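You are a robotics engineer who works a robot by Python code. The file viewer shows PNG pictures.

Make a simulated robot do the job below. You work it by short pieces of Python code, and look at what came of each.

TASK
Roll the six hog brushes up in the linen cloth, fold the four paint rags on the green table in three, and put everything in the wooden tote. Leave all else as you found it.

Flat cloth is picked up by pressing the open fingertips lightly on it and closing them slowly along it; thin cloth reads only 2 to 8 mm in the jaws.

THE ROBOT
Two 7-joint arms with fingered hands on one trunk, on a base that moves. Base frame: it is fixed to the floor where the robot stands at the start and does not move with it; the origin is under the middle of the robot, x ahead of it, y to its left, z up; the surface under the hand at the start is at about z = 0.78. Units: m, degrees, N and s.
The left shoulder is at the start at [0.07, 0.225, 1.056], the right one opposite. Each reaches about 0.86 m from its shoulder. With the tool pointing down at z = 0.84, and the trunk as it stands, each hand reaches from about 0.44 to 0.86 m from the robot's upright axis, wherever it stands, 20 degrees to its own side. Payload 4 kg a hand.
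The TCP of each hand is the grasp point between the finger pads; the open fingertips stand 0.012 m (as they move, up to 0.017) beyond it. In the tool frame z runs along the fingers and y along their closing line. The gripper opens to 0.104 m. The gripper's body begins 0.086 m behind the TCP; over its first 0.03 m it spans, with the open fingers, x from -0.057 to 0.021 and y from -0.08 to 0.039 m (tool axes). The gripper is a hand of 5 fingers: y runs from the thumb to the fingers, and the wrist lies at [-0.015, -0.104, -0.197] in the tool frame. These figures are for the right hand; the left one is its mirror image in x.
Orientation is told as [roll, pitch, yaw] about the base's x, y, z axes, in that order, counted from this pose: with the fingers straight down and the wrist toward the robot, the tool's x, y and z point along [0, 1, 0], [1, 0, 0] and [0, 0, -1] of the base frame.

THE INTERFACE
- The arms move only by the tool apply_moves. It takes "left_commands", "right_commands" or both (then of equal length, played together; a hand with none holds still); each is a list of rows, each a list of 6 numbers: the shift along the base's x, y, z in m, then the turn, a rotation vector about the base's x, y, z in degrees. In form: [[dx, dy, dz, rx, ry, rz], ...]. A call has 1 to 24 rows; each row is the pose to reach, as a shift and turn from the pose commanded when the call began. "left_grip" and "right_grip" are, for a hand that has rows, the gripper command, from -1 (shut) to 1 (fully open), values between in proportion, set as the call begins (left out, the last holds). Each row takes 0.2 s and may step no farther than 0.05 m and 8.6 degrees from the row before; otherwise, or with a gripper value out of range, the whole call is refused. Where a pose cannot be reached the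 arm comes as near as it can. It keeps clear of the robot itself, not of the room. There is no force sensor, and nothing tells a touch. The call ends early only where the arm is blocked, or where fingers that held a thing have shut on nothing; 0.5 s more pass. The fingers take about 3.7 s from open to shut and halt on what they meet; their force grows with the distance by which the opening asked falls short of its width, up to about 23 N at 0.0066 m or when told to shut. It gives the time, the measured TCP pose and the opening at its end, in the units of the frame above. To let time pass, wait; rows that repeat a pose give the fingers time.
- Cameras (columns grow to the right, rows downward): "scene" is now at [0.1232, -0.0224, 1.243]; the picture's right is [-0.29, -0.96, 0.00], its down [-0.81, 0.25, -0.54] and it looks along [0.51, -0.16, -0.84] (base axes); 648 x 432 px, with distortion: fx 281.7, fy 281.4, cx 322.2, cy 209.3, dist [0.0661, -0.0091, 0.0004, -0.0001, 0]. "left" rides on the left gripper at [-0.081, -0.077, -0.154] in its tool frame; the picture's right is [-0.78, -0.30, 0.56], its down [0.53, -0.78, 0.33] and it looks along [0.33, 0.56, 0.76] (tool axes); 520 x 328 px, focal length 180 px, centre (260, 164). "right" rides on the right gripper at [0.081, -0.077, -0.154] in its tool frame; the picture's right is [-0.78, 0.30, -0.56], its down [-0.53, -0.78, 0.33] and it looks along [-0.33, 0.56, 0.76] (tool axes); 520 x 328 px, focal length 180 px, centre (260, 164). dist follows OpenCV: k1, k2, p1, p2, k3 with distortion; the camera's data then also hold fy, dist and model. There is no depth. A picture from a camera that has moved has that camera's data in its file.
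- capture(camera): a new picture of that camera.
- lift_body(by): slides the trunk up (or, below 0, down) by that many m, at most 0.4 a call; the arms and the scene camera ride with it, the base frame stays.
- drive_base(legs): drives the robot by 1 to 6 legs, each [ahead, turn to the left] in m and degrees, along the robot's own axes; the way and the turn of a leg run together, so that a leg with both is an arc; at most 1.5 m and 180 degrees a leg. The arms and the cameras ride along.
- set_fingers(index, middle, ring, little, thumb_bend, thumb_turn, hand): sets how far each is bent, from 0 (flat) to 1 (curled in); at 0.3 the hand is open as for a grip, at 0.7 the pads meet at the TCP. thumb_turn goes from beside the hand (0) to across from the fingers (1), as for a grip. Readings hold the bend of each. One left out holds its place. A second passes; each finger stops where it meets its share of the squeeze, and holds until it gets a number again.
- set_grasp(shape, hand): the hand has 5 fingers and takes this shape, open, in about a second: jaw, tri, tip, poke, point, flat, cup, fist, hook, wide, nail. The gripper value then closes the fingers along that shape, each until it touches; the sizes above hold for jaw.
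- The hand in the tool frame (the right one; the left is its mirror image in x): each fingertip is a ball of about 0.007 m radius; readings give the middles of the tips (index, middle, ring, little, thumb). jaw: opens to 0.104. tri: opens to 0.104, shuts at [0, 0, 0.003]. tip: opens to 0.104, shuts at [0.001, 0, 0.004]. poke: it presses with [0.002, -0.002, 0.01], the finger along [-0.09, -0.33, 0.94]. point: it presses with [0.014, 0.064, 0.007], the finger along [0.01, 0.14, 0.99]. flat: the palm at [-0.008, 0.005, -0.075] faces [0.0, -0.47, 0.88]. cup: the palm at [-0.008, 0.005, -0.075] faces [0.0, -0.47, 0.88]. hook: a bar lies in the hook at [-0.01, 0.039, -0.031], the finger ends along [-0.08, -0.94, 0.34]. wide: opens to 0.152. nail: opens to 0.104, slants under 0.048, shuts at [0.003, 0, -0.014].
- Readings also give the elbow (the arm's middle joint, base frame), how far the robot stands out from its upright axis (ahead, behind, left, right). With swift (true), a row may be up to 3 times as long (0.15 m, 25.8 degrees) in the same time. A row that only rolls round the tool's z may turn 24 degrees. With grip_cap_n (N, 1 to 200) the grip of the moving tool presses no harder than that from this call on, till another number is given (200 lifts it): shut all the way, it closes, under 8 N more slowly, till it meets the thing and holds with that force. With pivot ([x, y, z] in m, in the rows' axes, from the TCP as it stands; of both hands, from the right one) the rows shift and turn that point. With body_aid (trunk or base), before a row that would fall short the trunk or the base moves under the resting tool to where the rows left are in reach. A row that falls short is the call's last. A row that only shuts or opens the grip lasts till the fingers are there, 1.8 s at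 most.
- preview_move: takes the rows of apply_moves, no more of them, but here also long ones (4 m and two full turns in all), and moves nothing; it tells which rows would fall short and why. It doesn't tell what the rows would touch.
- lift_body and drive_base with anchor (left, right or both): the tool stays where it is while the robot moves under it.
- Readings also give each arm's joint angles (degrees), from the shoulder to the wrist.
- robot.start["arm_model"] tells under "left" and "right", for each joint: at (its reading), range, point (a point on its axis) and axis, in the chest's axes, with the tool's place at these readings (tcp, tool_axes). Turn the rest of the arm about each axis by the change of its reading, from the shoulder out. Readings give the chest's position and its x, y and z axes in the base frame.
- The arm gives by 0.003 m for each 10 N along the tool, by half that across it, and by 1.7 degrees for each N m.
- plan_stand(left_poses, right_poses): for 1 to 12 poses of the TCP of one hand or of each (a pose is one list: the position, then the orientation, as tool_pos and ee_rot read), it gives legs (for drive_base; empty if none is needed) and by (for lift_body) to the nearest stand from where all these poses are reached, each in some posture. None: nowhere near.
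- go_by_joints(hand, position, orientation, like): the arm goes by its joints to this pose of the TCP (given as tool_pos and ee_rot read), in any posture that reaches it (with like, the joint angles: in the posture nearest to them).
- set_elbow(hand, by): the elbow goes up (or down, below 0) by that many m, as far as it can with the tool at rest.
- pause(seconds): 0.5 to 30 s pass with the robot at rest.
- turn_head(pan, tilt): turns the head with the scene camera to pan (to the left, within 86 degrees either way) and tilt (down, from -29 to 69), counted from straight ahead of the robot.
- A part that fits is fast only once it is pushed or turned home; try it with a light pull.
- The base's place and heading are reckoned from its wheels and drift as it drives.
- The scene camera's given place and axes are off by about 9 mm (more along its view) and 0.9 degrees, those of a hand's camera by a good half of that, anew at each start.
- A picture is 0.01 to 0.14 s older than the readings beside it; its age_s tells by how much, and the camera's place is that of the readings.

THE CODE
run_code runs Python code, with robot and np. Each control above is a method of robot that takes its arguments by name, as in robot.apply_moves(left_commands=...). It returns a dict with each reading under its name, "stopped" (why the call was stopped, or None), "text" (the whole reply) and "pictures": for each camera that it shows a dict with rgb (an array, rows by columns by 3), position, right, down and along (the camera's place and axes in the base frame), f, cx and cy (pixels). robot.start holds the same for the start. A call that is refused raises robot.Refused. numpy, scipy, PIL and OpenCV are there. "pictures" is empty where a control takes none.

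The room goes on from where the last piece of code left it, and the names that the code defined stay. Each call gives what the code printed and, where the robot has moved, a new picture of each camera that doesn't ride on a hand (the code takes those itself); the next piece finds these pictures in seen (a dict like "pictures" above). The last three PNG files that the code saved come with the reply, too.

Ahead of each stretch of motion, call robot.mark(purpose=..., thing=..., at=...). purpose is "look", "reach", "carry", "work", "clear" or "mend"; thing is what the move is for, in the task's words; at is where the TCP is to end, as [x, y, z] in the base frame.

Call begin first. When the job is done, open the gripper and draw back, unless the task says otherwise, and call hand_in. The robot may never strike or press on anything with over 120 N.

Request:
begin()

```text
The code runs in /workdir/runs/start0.
time: 0.0
left_tool_pos: [0.535, 0.1794, 1.0246]
left_ee_rot: [0.0, 0.0, 0.0]
left_grip_width: 0.1037
left_shape: jaw
left_bend: [0.3, 0.3, 0.3, 0.3, 0.3, 0.97]
left_fingertips: [[-0.006, 0.0579, 0.0021], [0.0109, 0.059, 0.0043], [0.0282, 0.0594, 0.0001], [0.0433, 0.0572, -0.0182], [0.0007, -0.0594, 0.0021]]
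left_joint angles: [97.5, 46.2, -68.3, 110.6, 71.1, -96.4, 59.4]
left_elbow: [0.309, 0.451, 1.095]
right_tool_pos: [0.5518, -0.2608, 1.0245]
right_ee_rot: [0.0, 0.0, 0.0]
right_grip_width: 0.1037
right_shape: jaw
right_bend: [0.3, 0.3, 0.3, 0.3, 0.3, 0.97]
right_fingertips: [[0.0068, 0.0577, 0.0031], [-0.011, 0.0593, 0.0043], [-0.0285, 0.0584, 0.0008], [-0.0424, 0.057, -0.019], [0.0, -0.0595, 0.0021]]
right_joint angles: [79.5, 49.3, -44.3, 106.6, 63.6, -103.1, 42.1]
right_elbow: [0.295, -0.466, 1.03]
trunk travel left (down, up): [-0.551, 0.389]
robot x, y, heading: [-0.0032, -0.0024, 0.2]
stands out: [0.63, 0.27, 0.52, 0.55]
chest position: [0.0002, 0.0, 1.0564]
chest axes: [[1.0, 0.0, -0.0002], [0.0, 1.0, 0.0], [0.0002, 0.0, 1.0]]
head pan, tilt: [-17.0, 57.5]
at 0 s; pictures: scene
```

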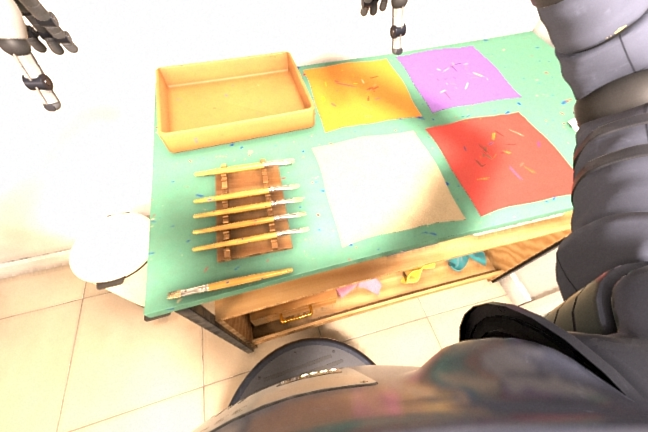

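```python
from PIL import Image
import cv2, json
print(robot.start.keys())
print(robot.start['arm_model'])
def save(p,name,s=2):
    im=Image.fromarray(p['rgb']); im=im.resize((im.width*s,im.height*s),Image.LANCZOS); im.save(name)
P={}
for c in ['scene','left','right']:
    r=robot.capture(camera=c)
    p=r['pictures'][c]; P[c]=p
    print(c,{k:v for k,v in p.items() if k!='rgb'})
    save(p,c+'.png')
```

```text
dict_keys(['stopped', 'text', 'time', 'left_tool_pos', 'left_ee_rot', 'left_grip_width', 'left_shape', 'left_bend', 'left_fingertips', 'left_joint angles', 'left_elbow', 'right_tool_pos', 'right_ee_rot', 'right_grip_width', 'right_shape', 'right_bend', 'right_fingertips', 'right_joint angles', 'right_elbow', 'trunk travel left (down, up)', 'robot x, y, heading', 'stands out', 'chest position', 'chest axes', 'head pan, tilt', 'pictures', 'arm_model'])
{'left': {'at': [97.45, 46.23, -68.27, 110.57, 71.05, -96.42, 59.42], 'range': [[-66.0, 170.0], [-23.0, 147.0], [-147.0, 147.0], [2.0, 144.0], [-164.0, 164.0], [-115.0, 115.0], [-172.0, 172.0]], 'point': [[0.0698, 0.155, 0.0001], [0.0698, 0.225, 0.0001], [0.1377, 0.2965, 0.009], [0.3085, 0.4505, 0.0388], [0.3591, 0.3746, 0.0827], [0.4301, 0.1943, 0.1657], [0.4632, 0.1944, 0.1218]], 'axis': [[0.0, -1.0, 0.0], [-0.1298, 0.0, 0.9915], [-0.6859, -0.7221, -0.0898], [0.3857, -0.2561, -0.8863], [-0.3368, 0.8553, -0.3937], [-0.6872, -0.5092, -0.5182], [-0.602, -0.0002, 0.7985]], 'slides': [False, False, False, False, False, False, False], 'tcp': [0.5346, 0.1794, -0.0315], 'tool_axes': [[-0.0005, 1.0, -0.0001], [1.0, 0.0005, 0.0002], [0.0002, -0.0001, -1.0]]}, 'right': {'at': [79.54, 49.32, -44.26, 106.59, 63.57, -103.12, 42.07], 'range': [[-66.0, 170.0], [-23.0, 147.0], [-147.0, 147.0], [2.0, 144.0], [-164.0, 164.0], [-115.0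, 115.0], [-172.0, 172.0]], 'point': [[0.0698, -0.155, 0.0001], [0.0698, -0.225, 0.0001], [0.1333, -0.3001, -0.0116], [0.2943, -0.4662, -0.0268], [0.354, -0.4134, 0.0356], [0.4469, -0.2758, 0.1656], [0.48, -0.2758, 0.1217]], 'axis': [[0.0, -1.0, 0.0], [-0.1814, 0.0, -0.9834], [0.641, -0.7584, -0.1182], [-0.4075, -0.4668, 0.7849], [0.4404, 0.6525, 0.6167], [0.535, -0.7424, 0.4034], [0.6022, 0.0001, -0.7984]], 'slides': [False, False, False, False, False, False, False], 'tcp': [0.5514, -0.2608, -0.0316], 'tool_axes': [[-0.0001, 1.0, 0.0001], [1.0, 0.0001, 0.0005], [0.0005, 0.0001, -1.0]]}}
scene {'position': array([ 0.1232, -0.0224,  1.243 ]), 'right': array([-0.2932, -0.9561,  0.    ]), 'down': array([-0.8065,  0.2473, -0.537 ]), 'along': array([ 0.5134, -0.1575, -0.8436]), 'f': 281.7, 'cx': 322.2, 'cy': 209.3, 'fy': 281.4, 'dist': array([ 0.0661, -0.0091,  0.0004, -0.0001,  0.    ]), 'model': 'radial', 'age_s': 0.016}
left {'position': array([0.4571, 0.0982, 1.1787]), 'right': array([-0.2954, -0.7762, -0.5569]), 'down': array([-0.7763,  0.5348, -0.3336]), 'along': array([ 0.5568,  0.3338, -0.7606]), 'f': 179.6, 'cx': 260.0, 'cy': 164.0, 'age_s': 0.033}
right {'position': array([ 0.4738, -0.1805,  1.1783]), 'right': array([ 0.2947, -0.7763,  0.5572]), 'down': array([-0.7767, -0.5343, -0.3335]), 'along': array([ 0.5567, -0.3344, -0.7604]), 'f': 179.6, 'cx': 260.0, 'cy': 164.0, 'age_s': 0.033}
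at 0 s; pictures: scene.png, left.png, right.png
```

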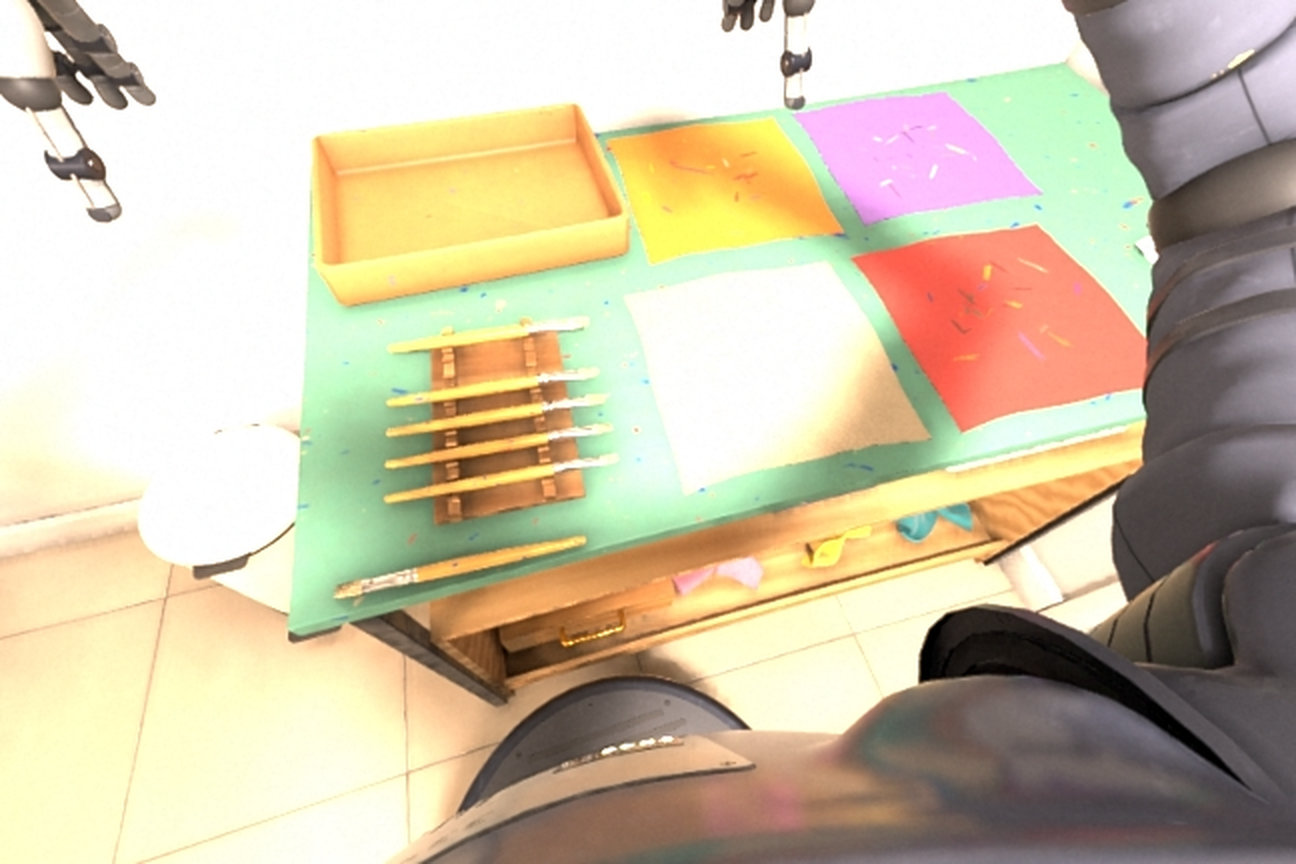

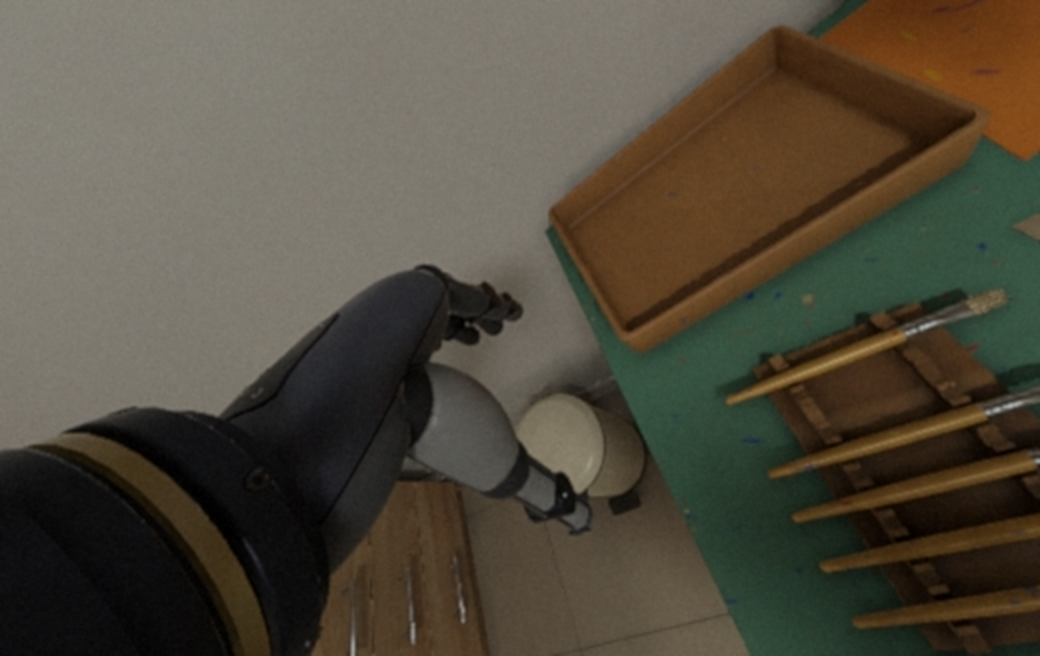

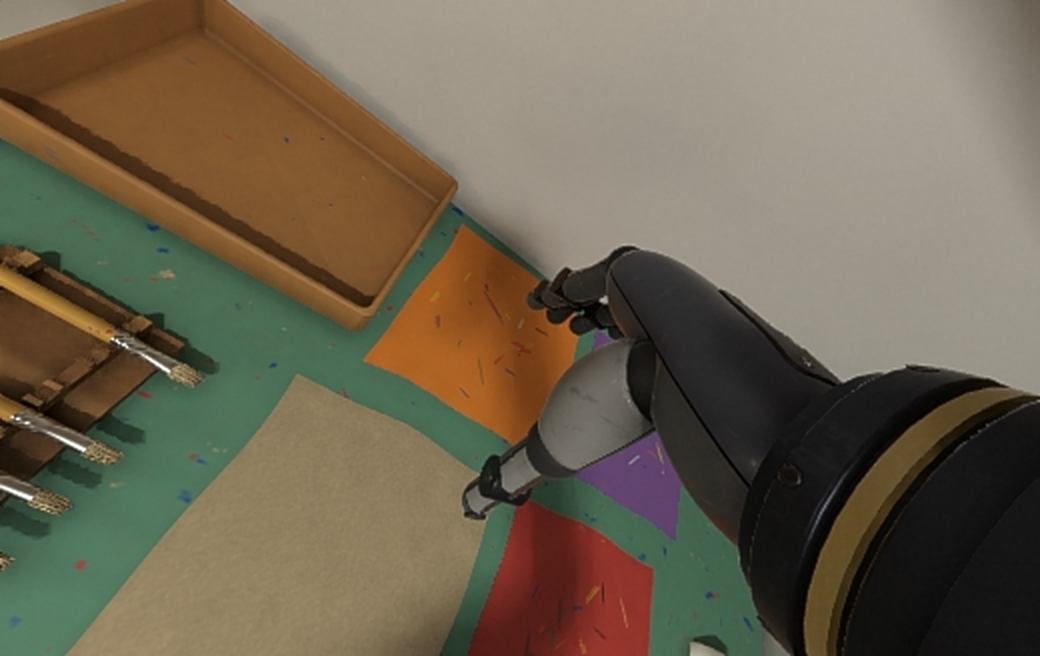

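```python
def crop(p,box,name,s=4,gamma=1.0):
    a=p['rgb'][box[1]:box[3],box[0]:box[2]]
    a=(255*(a/255.)**gamma).astype(np.uint8)
    im=Image.fromarray(a); im=im.resize((im.width*s,im.height*s),Image.BICUBIC); im.save(name)
crop(P['scene'],(140,140,340,320),'a.png',6,1.8)
robot.mark(purpose='look',thing='paint rags',at=[0.5518,-0.2608,1.0245])
r=robot.turn_head(pan=-50,tilt=45)
print(r['text'])
p=robot.capture(camera='scene')['pictures']['scene']; P['s2']=p
save(p,'b.png')
```

```text
time: 1.4
left_tool_pos: [0.5349, 0.1793, 1.0246]
left_ee_rot: [0.0, 0.0, 0.0]
left_grip_width: 0.1037
left_shape: jaw
left_bend: [0.3, 0.3, 0.3, 0.3, 0.3, 0.97]
left_fingertips: [[-0.006, 0.0579, 0.0021], [0.0109, 0.059, 0.0043], [0.0282, 0.0594, 0.0001], [0.0433, 0.0572, -0.0182], [0.0007, -0.0594, 0.0021]]
left_joint angles: [97.4, 46.2, -68.3, 110.6, 71.1, -96.4, 59.4]
left_elbow: [0.309, 0.45, 1.095]
right_tool_pos: [0.5518, -0.2608, 1.0245]
right_ee_rot: [0.0, 0.0, 0.0]
right_grip_width: 0.1037
right_shape: jaw
right_bend: [0.3, 0.3, 0.3, 0.3, 0.3, 0.97]
right_fingertips: [[0.0068, 0.0577, 0.0031], [-0.011, 0.0593, 0.0043], [-0.0285, 0.0584, 0.0008], [-0.0424, 0.057, -0.019], [0.0, -0.0595, 0.0021]]
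right_joint angles: [79.5, 49.3, -44.3, 106.6, 63.6, -103.1, 42.1]
right_elbow: [0.295, -0.466, 1.03]
trunk travel left (down, up): [-0.551, 0.389]
robot x, y, heading: [-0.0032, -0.0024, 0.2]
stands out: [0.63, 0.27, 0.52, 0.55]
chest position: [0.0002, 0.0, 1.0564]
chest axes: [[1.0, 0.0, -0.0002], [0.0, 1.0, 0.0], [0.0002, 0.0, 1.0]]
head pan, tilt: [-50.0, 44.9]
at 1 s; pictures: scene, a.png, b.png
```

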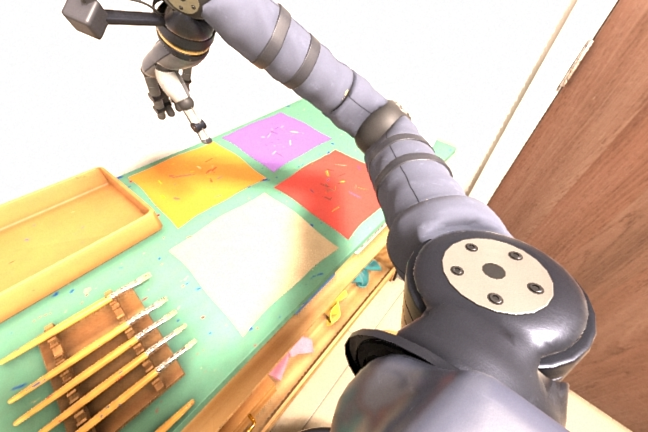

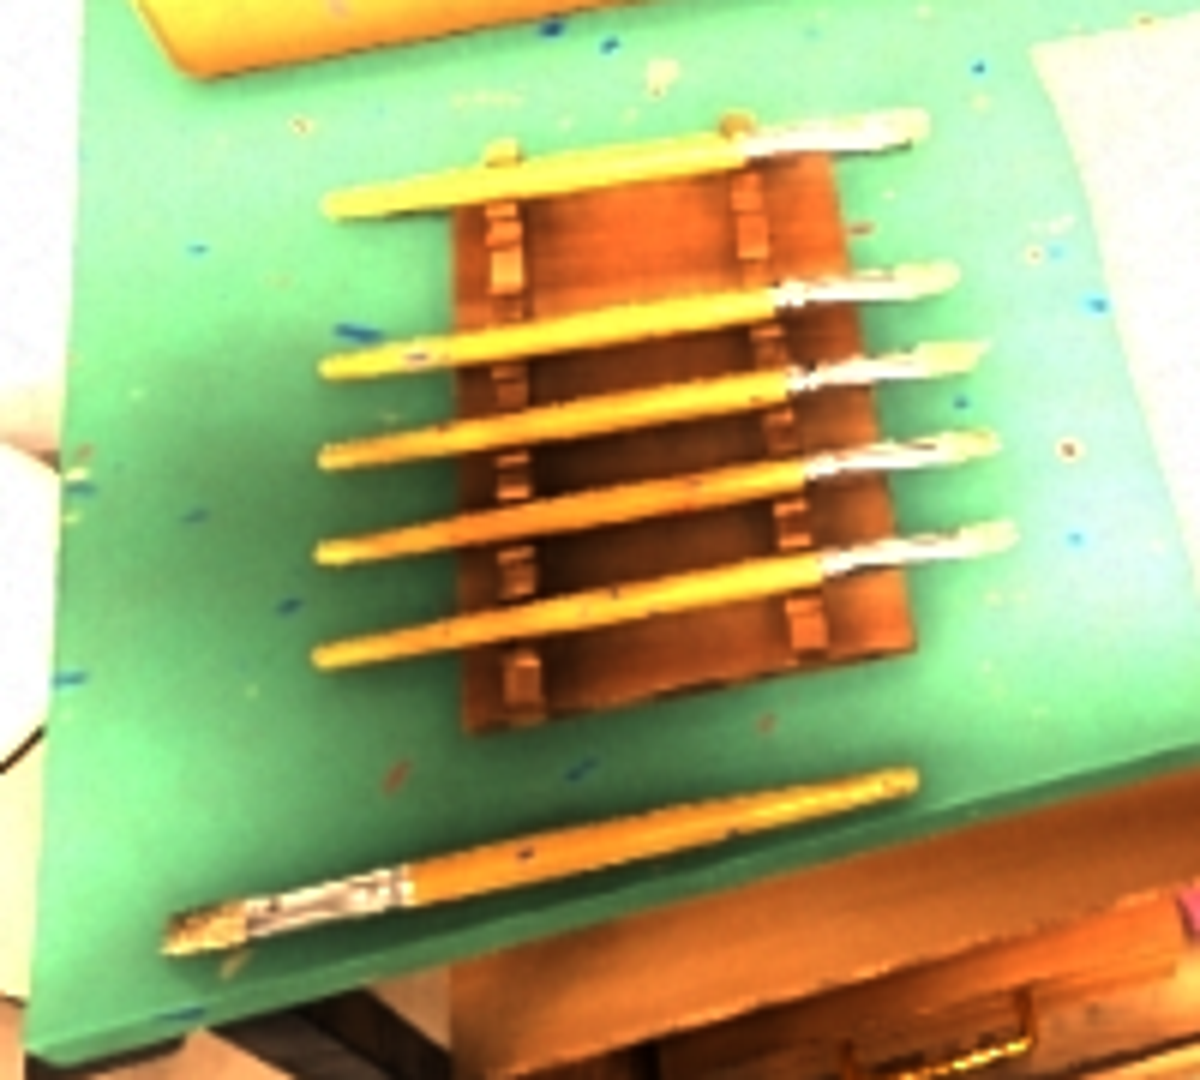

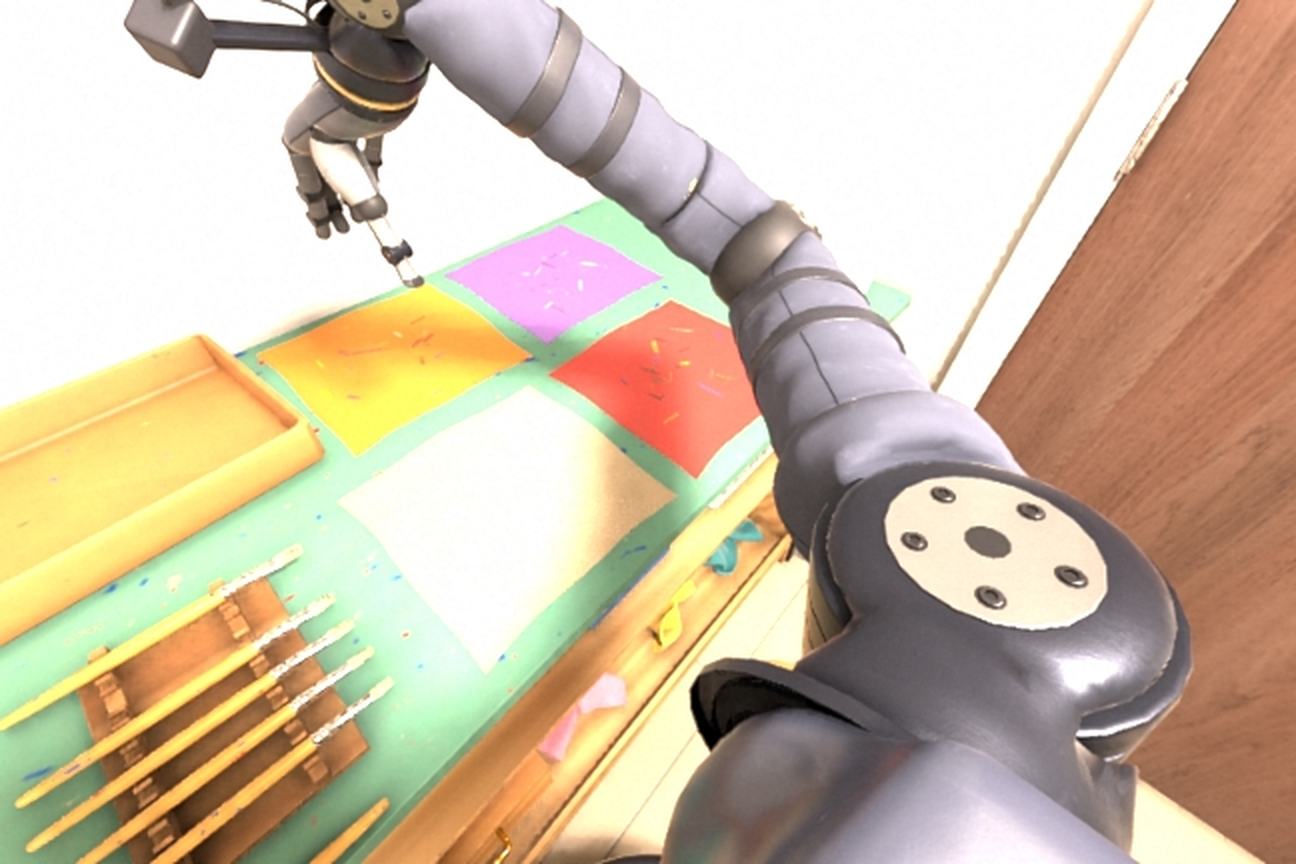

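```python
from scipy.spatial.transform import Rotation as Rot
def camR(p):
    R=np.array([p['right'],p['down'],p['along']],float).T
    U,_,Vt=np.linalg.svd(R); return U@Vt
def Kof(p): return np.array([[p['f'],0,p['cx']],[0,p.get('fy',p['f']),p['cy']],[0,0,1]])
def ray(p,u,v):
    d=np.array(p.get('dist',np.zeros(5)),float)
    n=cv2.undistortPoints(np.array([[[u,v]]],float),Kof(p),d)[0,0]
    w=camR(p)@np.array([n[0],n[1],1.]); return w/np.linalg.norm(w)
def onz(p,u,v,z=0.78):
    w=ray(p,u,v); o=np.array(p['position']); return o+w*(z-o[2])/w[2]
def proj(p,X):
    X=np.atleast_2d(np.array(X,float)); c=(X-np.array(p['position']))@camR(p)
    d=np.array(p.get('dist',np.zeros(5)),float)
    x=c[:,0]/c[:,2]; y=c[:,1]/c[:,2]; r2=x*x+y*y
    k=1+d[0]*r2+d[1]*r2*r2
    xd=x*k+2*d[2]*x*y+d[3]*(r2+2*x*x); yd=y*k+d[2]*(r2+2*y*y)+2*d[3]*x*y
    uv=np.stack([xd*p['f']+p['cx'],yd*p.get('fy',p['f'])+p['cy']],1)
    uv[(c[:,2]<=0.01)|(r2>4.5)]=-1000
    return uv
def tri(obs):
    A=np.zeros((3,3));b=np.zeros(3)
    for p,u,v in obs:
        w=ray(p,u,v);M=np.eye(3)-np.outer(w,w);A+=M;b+=M@np.array(p['position'])
    X=np.linalg.solve(A,b)
    return X,[np.round(proj(p,X)[0]-[u,v],1) for p,u,v in obs]
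def ortho(p,x0,x1,y0,y1,z=0.78,res=0.001,name=None,grid=0.05,gamma=1.0):
    xs=np.arange(x1,x0,-res); ys=np.arange(y1,y0,-res)
    X,Y=np.meshgrid(xs,ys,indexing='ij')
    uv=proj(p,np.stack([X.ravel(),Y.ravel(),np.full(X.size,z)],1)).reshape(X.shape+(2,)).astype(np.float32)
    im=cv2.remap(p['rgb'],uv[...,0],uv[...,1],cv2.INTER_CUBIC)
    im=(255*(im/255.)**gamma).astype(np.uint8)
    if grid:
        ov=im.copy()
        for x in np.arange(np.ceil(x0/grid)*grid,x1,grid):
            r=int(round((x1-x)/res)); cv2.line(ov,(0,r),(im.shape[1],r),(0,0,255),1)
        for y in np.arange(np.ceil(y0/grid)*grid,y1,grid):
            c=int(round((y1-y)/res)); cv2.line(ov,(c,0),(c,im.shape[0]),(0,0,255),1)
        im=cv2.addWeighted(ov,0.3,im,0.7,0)
        for x in np.arange(np.ceil(x0/grid)*grid,x1,grid):
            r=int(round((x1-x)/res)); cv2.putText(im,'%.2f'%x,(2,r-2),0,0.4,(255,0,0),1)
        for y in np.arange(np.ceil(y0/grid)*grid,y1,grid):
            c=int(round((y1-y)/res)); cv2.putText(im,'%.2f'%y,(c+1,12),0,0.4,(255,0,0),1)
    if name: Image.fromarray(im).save(name)
    return im
ortho(P['scene'],0.2,0.95,-1.0,0.3,name='a.png',gamma=1.6)
ortho(P['right'],0.2,0.95,-1.0,0.3,name='b.png',gamma=0.7)
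ortho(P['left'],0.2,0.95,-1.0,0.3,name='c.png',gamma=0.6)
```

```text
at 1 s; pictures: a.png, b.png, c.png
```

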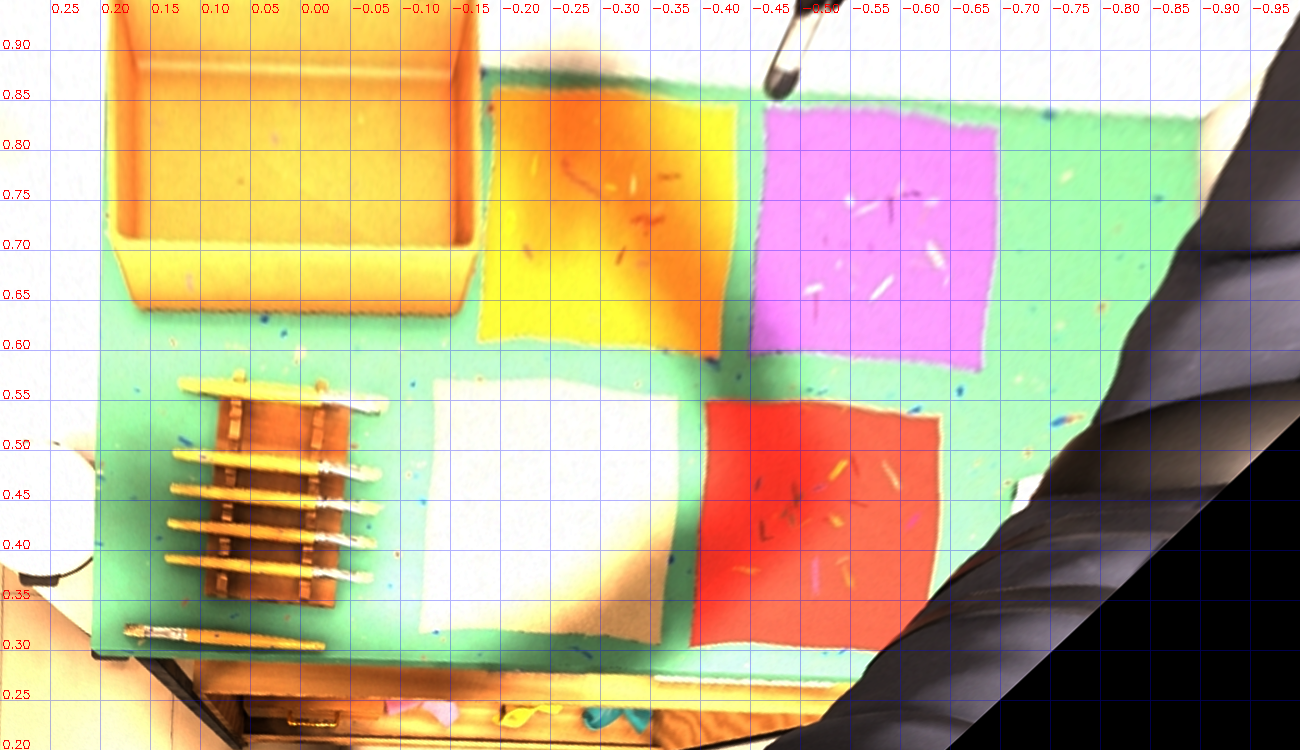

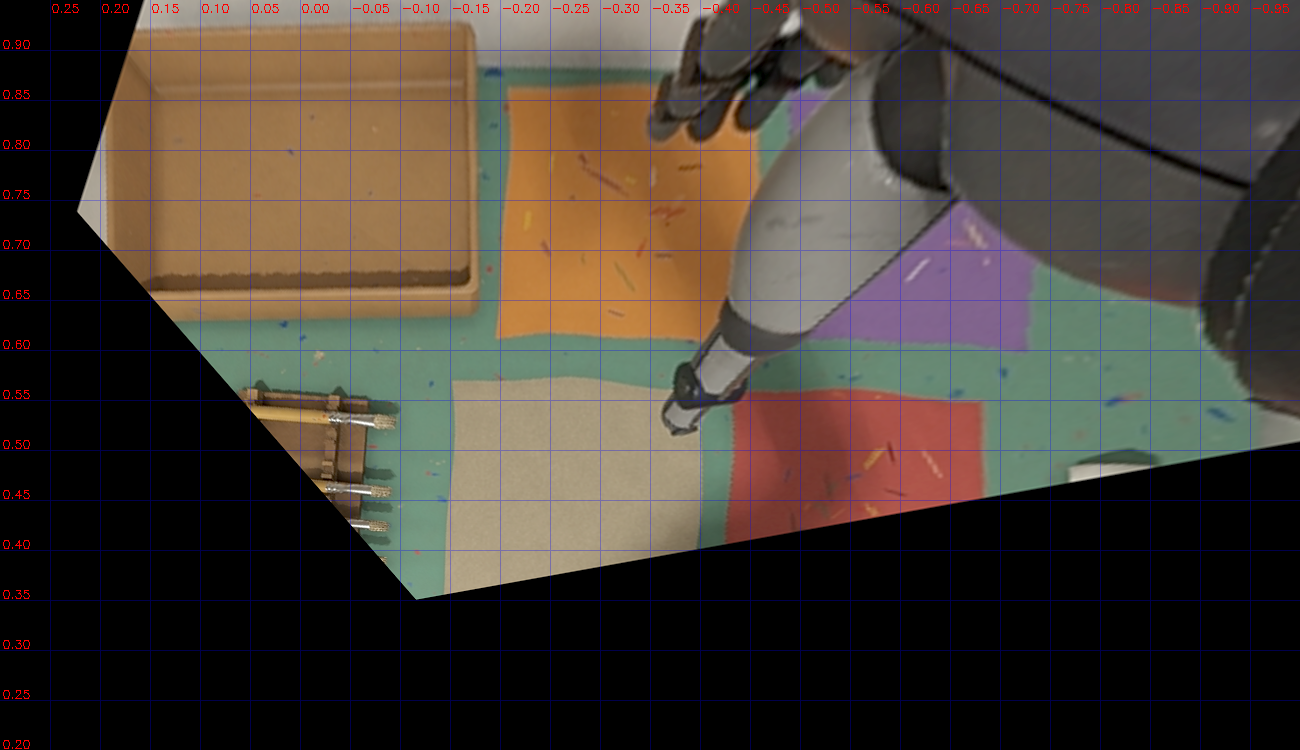

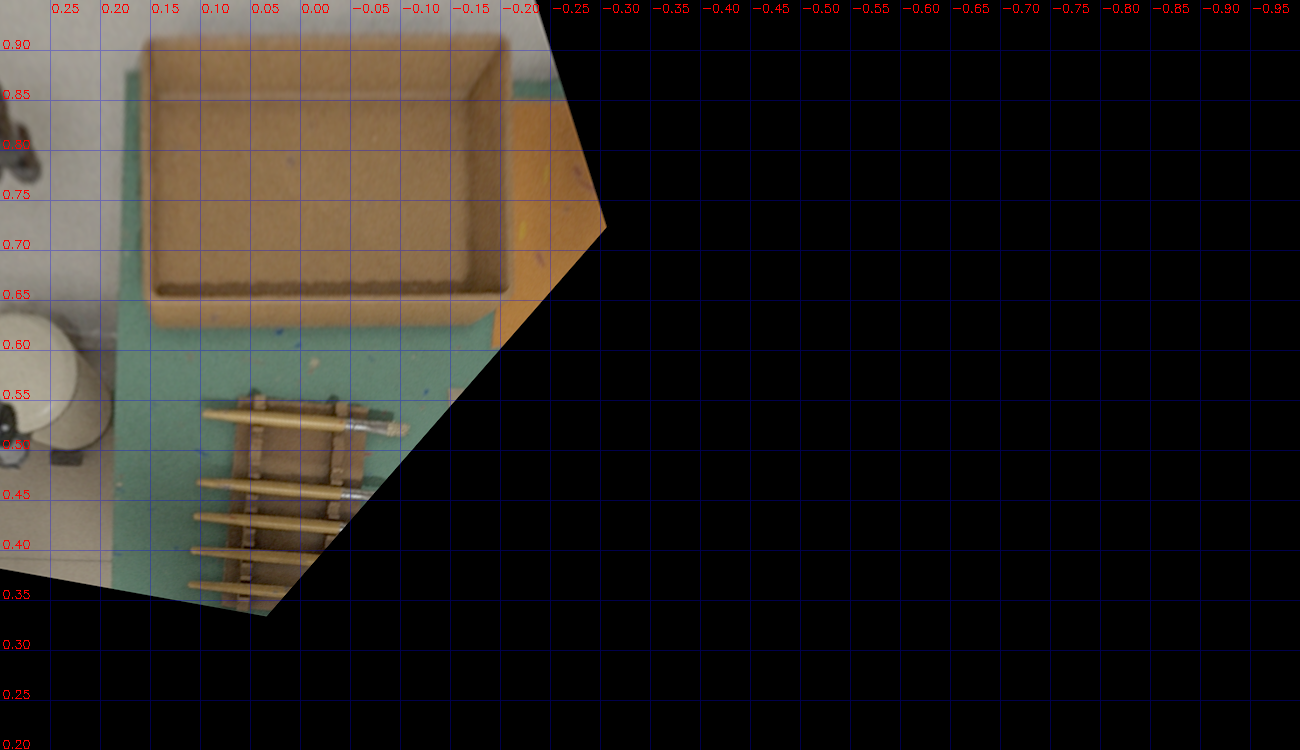

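```python
R0=np.array([[0,1,0],[1,0,0],[0,0,-1.]]).T
def toolR(rpy): return Rot.from_euler('xyz',rpy,degrees=True).as_matrix()@R0
def tips(st,h):
    return np.array(st[h+'_tool_pos'])+np.array(st[h+'_fingertips'])@toolR(st[h+'_ee_rot']).T
S0=robot.start
def overlay(p,pts,box,name,s=8,gamma=1.0,rad=0.007):
    a=p['rgb'][box[1]:box[3],box[0]:box[2]]
    a=(255*(a/255.)**gamma).astype(np.uint8)
    im=cv2.resize(a,None,fx=s,fy=s,interpolation=cv2.INTER_CUBIC)
    if len(pts):
      for X,uv in zip(pts,proj(p,pts)):
        d=(X-np.array(p['position']))@camR(p)[:,2]
        c=((uv-np.array(box[:2])+0.5)*s-0.5).astype(int)
        cv2.circle(im,tuple(int(k) for k in c),max(1,int(rad*p['f']/d*s)),(255,0,0),1); cv2.circle(im,tuple(int(k) for k in c),1,(0,255,0),-1)
    if name: Image.fromarray(im).save(name)
    return im
a=overlay(P['right'],tips(S0,'right'),(210,120,330,280),None,6,0.6)
b=overlay(P['left'],tips(S0,'left'),(190,120,310,280),None,6,0.6)
Image.fromarray(np.hstack([b,a])).save('a.png')
a=overlay(P['scene'],tips(S0,'left'),(0,0,100,130),None,6,1.2)
b=overlay(P['scene'],tips(S0,'right'),(340,0,440,130),None,6,1.2)
c=overlay(P['s2'],tips(S0,'right'),(130,40,230,170),None,6,1.2)
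Image.fromarray(np.hstack([a,b,c])).save('b.png')
ortho(P['s2'],0.2,0.95,-1.0,0.3,name='c.png',gamma=1.6)
```

```text
at 1 s; pictures: a.png, b.png, c.png
```

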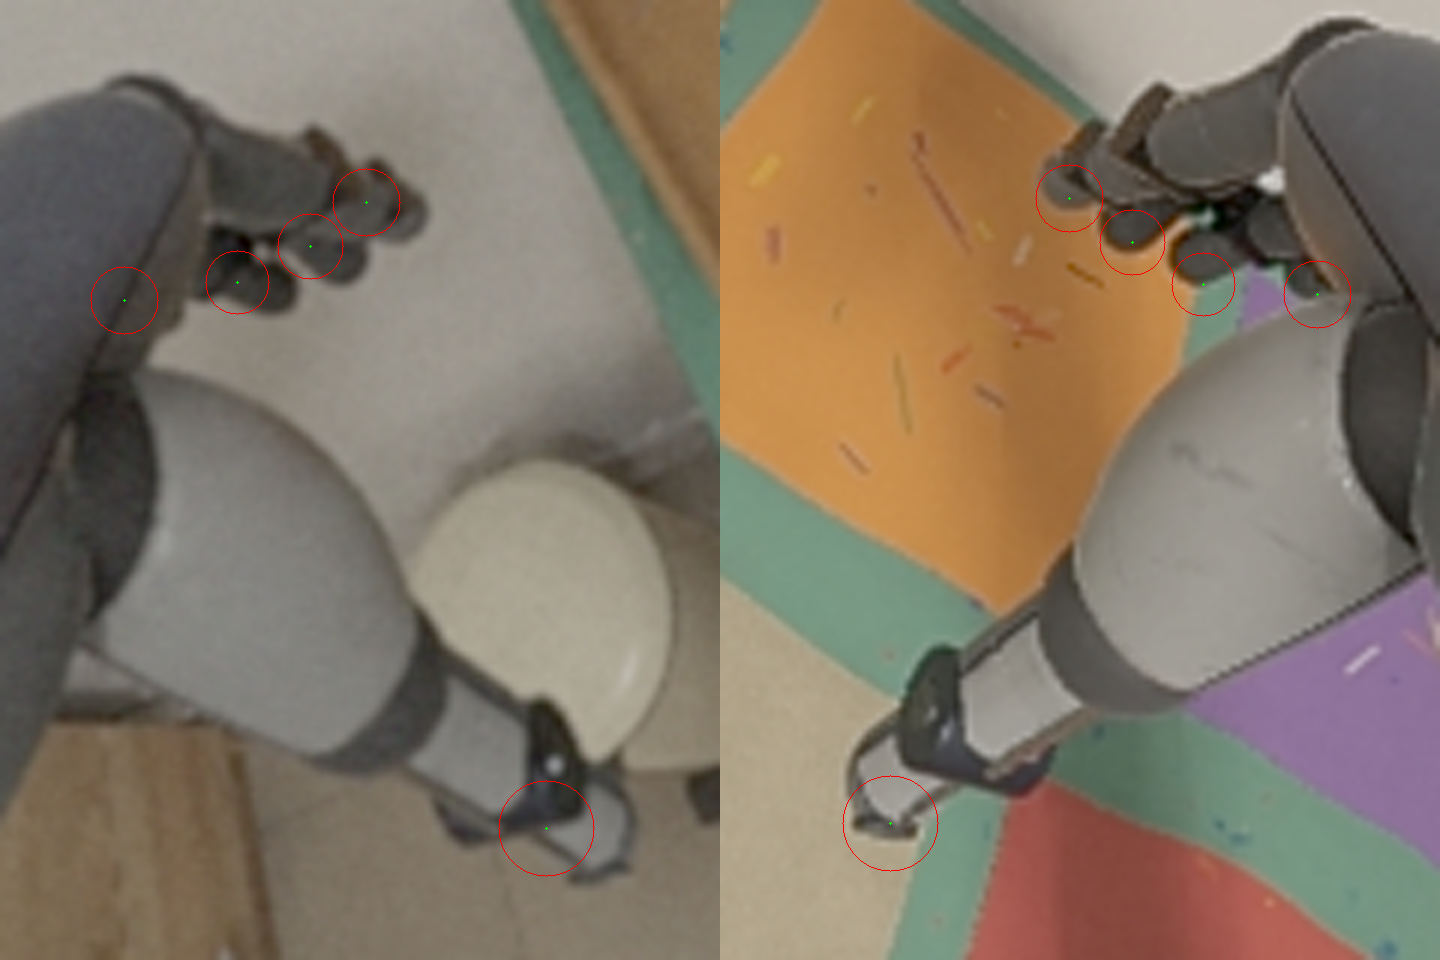

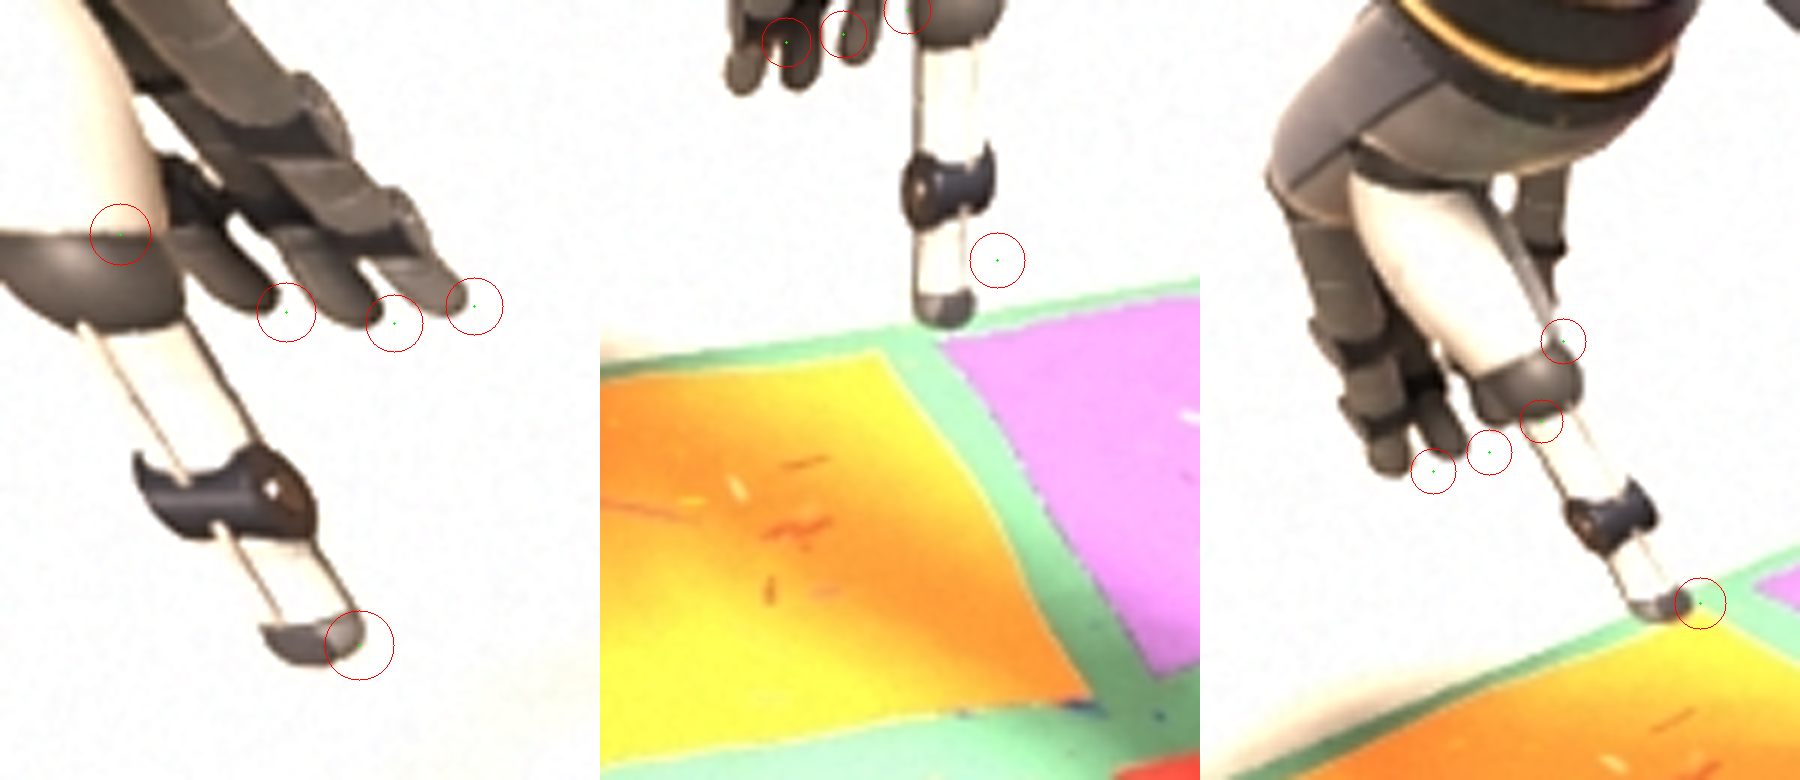

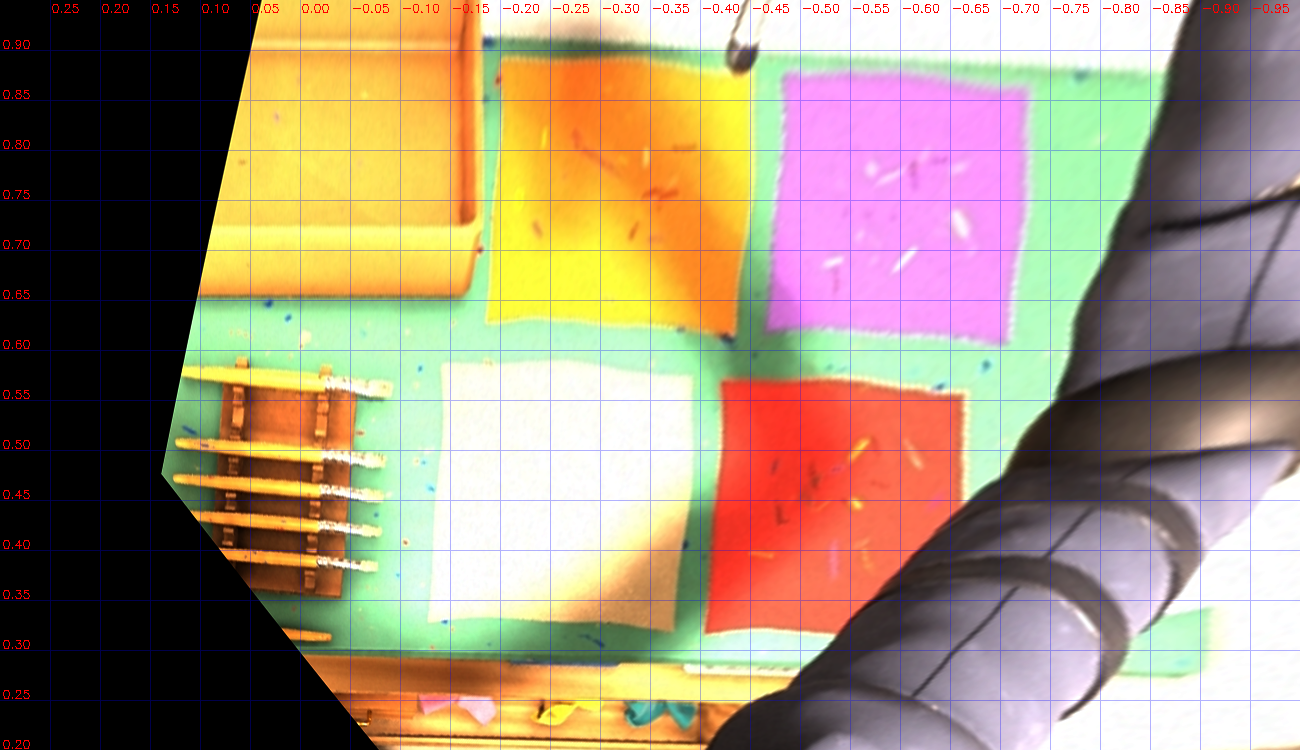

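```python
from scipy.optimize import least_squares
def o2uv(p,c,r): return proj(p,[0.95-r*0.001,0.3-c*0.001,0.78])[0]
def blob(p,uv,w=4):
    a=p['rgb'].astype(float); u,v=uv
    for it in range(3):
        iu,iv=int(round(u)),int(round(v))
        big=a[iv-w-2:iv+w+3,iu-w-2:iu+w+3]; med=np.median(big.reshape(-1,3),0)
        pa=a[iv-w:iv+w+1,iu-w:iu+w+1]; d=np.linalg.norm(pa-med,axis=2)
        yy,xx=np.mgrid[iv-w:iv+w+1,iu-w:iu+w+1]
        d=d*np.exp(-((xx-u)**2+(yy-v)**2)/(2*2.5**2)); d=np.maximum(d-0.4*d.max(),0)
        u,v=(d*xx).sum()/d.sum(),(d*yy).sum()/d.sum()
    return np.array([u,v])
F={ 'b1':dict(scene=(264,318),right=(283,324),left=(279,331),s2=(268,303)),
 'b2':dict(scene=(284,333),right=(303,337),left=(298,345),s2=(288,318)),
 'cr':dict(scene=(300,353),right=(319,356),left=(314,364),s2=(305,339)),
 'b3':dict(scene=(411,379),right=(431,383),left=(426,391),s2=(420,369)),
 'b4':dict(scene=(423,501),right=(442,499),s2=(431,489)),
 'r1':dict(scene=(397,554),right=(417,552),s2=(405,542)),
 'b5':dict(scene=(185,441),left=(202,452),s2=(189,430)),
 'b6':dict(scene=(960,391),right=(1003,373),s2=(986,366)),
 'b7':dict(scene=(1060,421),right=(1115,401)),
 'b8':dict(scene=(915,410),right=(955,397),s2=(939,386)),
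 'b9':dict(scene=(117,545),left=(118,554)),
 'o1':dict(scene=(528,252),right=(546,248),left=(540,258),s2=(537,230)),
 'o2':dict(scene=(620,255),right=(642,247),s2=(633,231)),
 'o3':dict(scene=(669,177),right=(690,167),s2=(684,148)),
 'p1':dict(scene=(881,288),right=(917,269),s2=(904,260)),
 'r2':dict(scene=(838,470),right=(873,459),s2=(860,449)),
 'r3':dict(scene=(837,521),right=(870,510),s2=(856,504)),
 'b10':dict(scene=(1049,115),s2=(1081,75)),
 'b11':dict(scene=(436,632),s2=(444,617)),
 'b12':dict(scene=(578,654),s2=(593,641)),
}
del F['b9']
CAMOF=dict(scene='scene',s2='scene',left='left',right='right')
OBS=[]  # (pic, feat, uv, sigma)
for f,d in F.items():
    for k,(c,r) in d.items():
        OBS.append((k,f,blob(P[k],o2uv(P[k],c,r)),0.6))
tl,tr=tips(S0,'left'),tips(S0,'right')
def ov(box,s,x,y): return np.array([box[0]+(x+.5)/s-.5,box[1]+(y+.5)/s-.5])
KN=[('scene',tl[0],ov((0,0),6,447,297),1.5),('scene',tl[1],ov((0,0),6,360,305),1.5),('scene',tl[2],ov((0,0),6,256,294),1.5),('scene',tl[4],ov((0,0),6,320,632),2),
('scene',tr[0],ov((340,0),6,743-600,75),1.5),('scene',tr[1],ov((340,0),6,798-600,70),1.5),('scene',tr[2],ov((340,0),6,856-600,45),1.5),('scene',tr[4],ov((340,0),6,944-600,302),2),
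('s2',tr[0],ov((130,40),6,1390-1200,456),1.5),('s2',tr[1],ov((130,40),6,1446-1200,440),1.5),('s2',tr[4],ov((130,40),6,1660-1200,598),2),
('left',tl[0],ov((190,120),6,400,212),1.5),('left',tl[1],ov((190,120),6,340,256),1.5),('left',tl[2],ov((190,120),6,270,288),1.5),('left',tl[4],ov((190,120),6,592,842),2.5),
('right',tr[0],ov((210,120),6,1070-720,184),1.5),('right',tr[1],ov((210,120),6,1130-720,226),1.5),('right',tr[2],ov((210,120),6,1200-720,258),1.5),('right',tr[4],ov((210,120),6,888-720,800),2.5)]
CAL={c:np.zeros(6) for c in ['scene','left','right']}
def corr(p,c):
    q=dict(p); R=camR(p); q['position']=np.array(p['position'])+R@c[:3]
    R2=R@Rot.from_rotvec(c[3:]).as_matrix(); q['right'],q['down'],q['along']=R2.T; return q
def bundle(verbose=True):
    global CAL,ZT,FX
    fs=sorted(set(o[1] for o in OBS))
    x0=[0]*18+[0.78]
    for f in fs:
        o=[o for o in OBS if o[1]==f][0]; x0+=list(onz(P[o[0]],*o[2])[:2])
    cs=['scene','left','right']
    def res(x):
        C={c:x[6*i:6*i+6] for i,c in enumerate(cs)}
        Q={k:corr(P[k],C[CAMOF[k]]) for k in CAMOF}
        r=[]
        for k,f,uv,s in OBS:
            i=fs.index(f); r+=list((proj(Q[k],[x[19+2*i],x[20+2*i],x[18]])[0]-uv)/s)
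        for k,X,uv,s in KN: r+=list((proj(Q[k],X)[0]-uv)/s)
        for c in cs:
            m=1 if c=='scene' else 0.6
            r+=list(C[c][:3]/(0.006*m))+list(C[c][3:]/(np.radians(0.6)*m))
        r.append((x[18]-0.78)/0.008)
        return np.array(r)
    s=least_squares(res,np.array(x0,float),loss='soft_l1',x_scale=0.01)
    x=s.x; CAL={c:x[6*i:6*i+6] for i,c in enumerate(cs)}; ZT=x[18]
    FX={f:np.array([x[19+2*i],x[20+2*i],ZT]) for i,f in enumerate(fs)}
    r=res(x); cov=np.linalg.inv(s.jac.T@s.jac)
    print('ZT',ZT,'+-',np.sqrt(cov[18,18]),'rms',np.sqrt((r[:2*len(OBS)]**2).mean()))
    for c in cs: print(c,np.round(CAL[c][:3]*1000,1),np.round(np.degrees(CAL[c][3:]),2))
    if verbose:
        for i,o in enumerate(OBS):
            if np.hypot(*r[2*i:2*i+2])>1.8: print(o[0],o[1],np.round(r[2*i:2*i+2],1))
        print(np.round(r[2*len(OBS):2*len(OBS)+2*len(KN)].reshape(-1,2),1).tolist())
bundle()
def C(k): return corr(P[k],CAL[CAMOF[k]])
ortho(C('scene'),0.2,0.95,-1.0,0.3,z=ZT,name='a.png',gamma=1.6)
ortho(C('right'),0.2,0.95,-1.0,0.3,z=ZT,name='b.png',gamma=0.7)
```

```text
Traceback (most recent call last):
  File "code5", line 40, in <module>
    OBS.append((k,f,blob(P[k],o2uv(P[k],c,r)),0.6))
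                    ~~~~^^^^^^^^^^^^^^^^^^^^^
  File "code5", line 11, in blob
    d=d*np.exp(-((xx-u)**2+(yy-v)**2)/(2*2.5**2)); d=np.maximum(d-0.4*d.max(),0)
      ~^~~~~~~~~~~~~~~~~~~~~~~~~~~~~~~~~~~~~~~~~~
ValueError: operands could not be broadcast together with shapes (8,9) (9,9)
at 1 s; pictures: none, as the robot has not moved
```

```python
def blob(p,uv,w=4):
    a=np.pad(p['rgb'].astype(float),((20,20),(20,20),(0,0)),mode='edge'); u,v=np.array(uv)+20
    for it in range(3):
        iu,iv=int(round(u)),int(round(v))
        big=a[iv-w-2:iv+w+3,iu-w-2:iu+w+3]; med=np.median(big.reshape(-1,3),0)
        pa=a[iv-w:iv+w+1,iu-w:iu+w+1]; d=np.linalg.norm(pa-med,axis=2)
        yy,xx=np.mgrid[iv-w:iv+w+1,iu-w:iu+w+1]
        d=d*np.exp(-((xx-u)**2+(yy-v)**2)/(2*2.5**2)); d=np.maximum(d-0.4*d.max(),0)
        u,v=(d*xx).sum()/d.sum(),(d*yy).sum()/d.sum()
    return np.array([u,v])-20
OBS=[]
for f,d in F.items():
    for k,(c,r) in d.items():
        OBS.append((k,f,blob(P[k],o2uv(P[k],c,r)),0.6))
tl,tr=tips(S0,'left'),tips(S0,'right')
def ov(box,s,x,y): return np.array([box[0]+(x+.5)/s-.5,box[1]+(y+.5)/s-.5])
KN=[('scene',tl[0],ov((0,0),6,447,297),1.5),('scene',tl[1],ov((0,0),6,360,305),1.5),('scene',tl[2],ov((0,0),6,256,294),1.5),('scene',tl[4],ov((0,0),6,320,632),2),
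('scene',tr[0],ov((340,0),6,743-600,75),1.5),('scene',tr[1],ov((340,0),6,798-600,70),1.5),('scene',tr[2],ov((340,0),6,856-600,45),1.5),('scene',tr[4],ov((340,0),6,944-600,302),2),
('s2',tr[0],ov((130,40),6,1390-1200,456),1.5),('s2',tr[1],ov((130,40),6,1446-1200,440),1.5),('s2',tr[4],ov((130,40),6,1660-1200,598),2),
('left',tl[0],ov((190,120),6,400,212),1.5),('left',tl[1],ov((190,120),6,340,256),1.5),('left',tl[2],ov((190,120),6,270,288),1.5),('left',tl[4],ov((190,120),6,592,842),2.5),
('right',tr[0],ov((210,120),6,1070-720,184),1.5),('right',tr[1],ov((210,120),6,1130-720,226),1.5),('right',tr[2],ov((210,120),6,1200-720,258),1.5),('right',tr[4],ov((210,120),6,888-720,800),2.5)]
CAL={c:np.zeros(6) for c in ['scene','left','right']}
def corr(p,c):
    q=dict(p); R=camR(p); q['position']=np.array(p['position'])+R@c[:3]
    R2=R@Rot.from_rotvec(c[3:]).as_matrix(); q['right'],q['down'],q['along']=R2.T; return q
def bundle(verbose=True):
    global CAL,ZT,FX
    fs=sorted(set(o[1] for o in OBS))
    x0=[0]*18+[0.78]
    for f in fs:
        o=[o for o in OBS if o[1]==f][0]; x0+=list(onz(P[o[0]],*o[2])[:2])
    cs=['scene','left','right']
    def res(x):
        C={c:x[6*i:6*i+6] for i,c in enumerate(cs)}
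        Q={k:corr(P[k],C[CAMOF[k]]) for k in CAMOF}
        r=[]
        for k,f,uv,s in OBS:
            i=fs.index(f); r+=list((proj(Q[k],[x[19+2*i],x[20+2*i],x[18]])[0]-uv)/s)
        for k,X,uv,s in KN: r+=list((proj(Q[k],X)[0]-uv)/s)
        for c in cs:
            m=1 if c=='scene' else 0.6
            r+=list(C[c][:3]/(0.006*m))+list(C[c][3:]/(np.radians(0.6)*m))
        r.append((x[18]-0.78)/0.008)
        return np.array(r)
    s=least_squares(res,np.array(x0,float),loss='soft_l1',x_scale=0.01)
    x=s.x; CAL={c:x[6*i:6*i+6] for i,c in enumerate(cs)}; ZT=x[18]
    FX={f:np.array([x[19+2*i],x[20+2*i],ZT]) for i,f in enumerate(fs)}
    r=res(x); cov=np.linalg.inv(s.jac.T@s.jac)
    print('ZT',ZT,'+-',np.sqrt(cov[18,18]),'rms',np.sqrt((r[:2*len(OBS)]**2).mean()))
    for c in cs: print(c,np.round(CAL[c][:3]*1000,1),np.round(np.degrees(CAL[c][3:]),2))
    if verbose:
        for i,o in enumerate(OBS):
            if np.hypot(*r[2*i:2*i+2])>1.8: print(o[0],o[1],np.round(r[2*i:2*i+2],1))
        print(np.round(r[2*len(OBS):2*len(OBS)+2*len(KN)].reshape(-1,2),1).tolist())
bundle()
def C(k): return corr(P[k],CAL[CAMOF[k]])
ortho(C('scene'),0.2,0.95,-1.0,0.3,z=ZT,name='a.png',gamma=1.6)
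ortho(C('right'),0.2,0.95,-1.0,0.3,z=ZT,name='b.png',gamma=0.7)
```

```text
ZT 0.7797685059715826 +- 0.0024951270715167606 rms 0.31175806014500684
scene [ 3.4 -1.8 -9.4] [-0.14  1.31 -0.9 ]
left [-7.1 -1.  -2.2] [ 0.25  0.08 -0.12]
right [ 0.7  2.3 -7.1] [ 0.05 -0.18  0.38]
[[-1.4, -1.0], [-0.8, -0.3], [-1.4, -0.5], [-0.3, -0.3], [0.3, 0.2], [0.5, 0.1], [0.9, 0.5], [0.1, -0.2], [0.4, 0.6], [0.6, 0.3], [0.1, 0.1], [-0.0, 0.1], [0.3, 0.0], [0.0, 0.4], [-0.1, -0.6], [-0.2, 0.7], [-0.1, 0.7], [-0.2, 1.6], [0.7, -0.9]]
at 1 s; pictures: a.png, b.png
```

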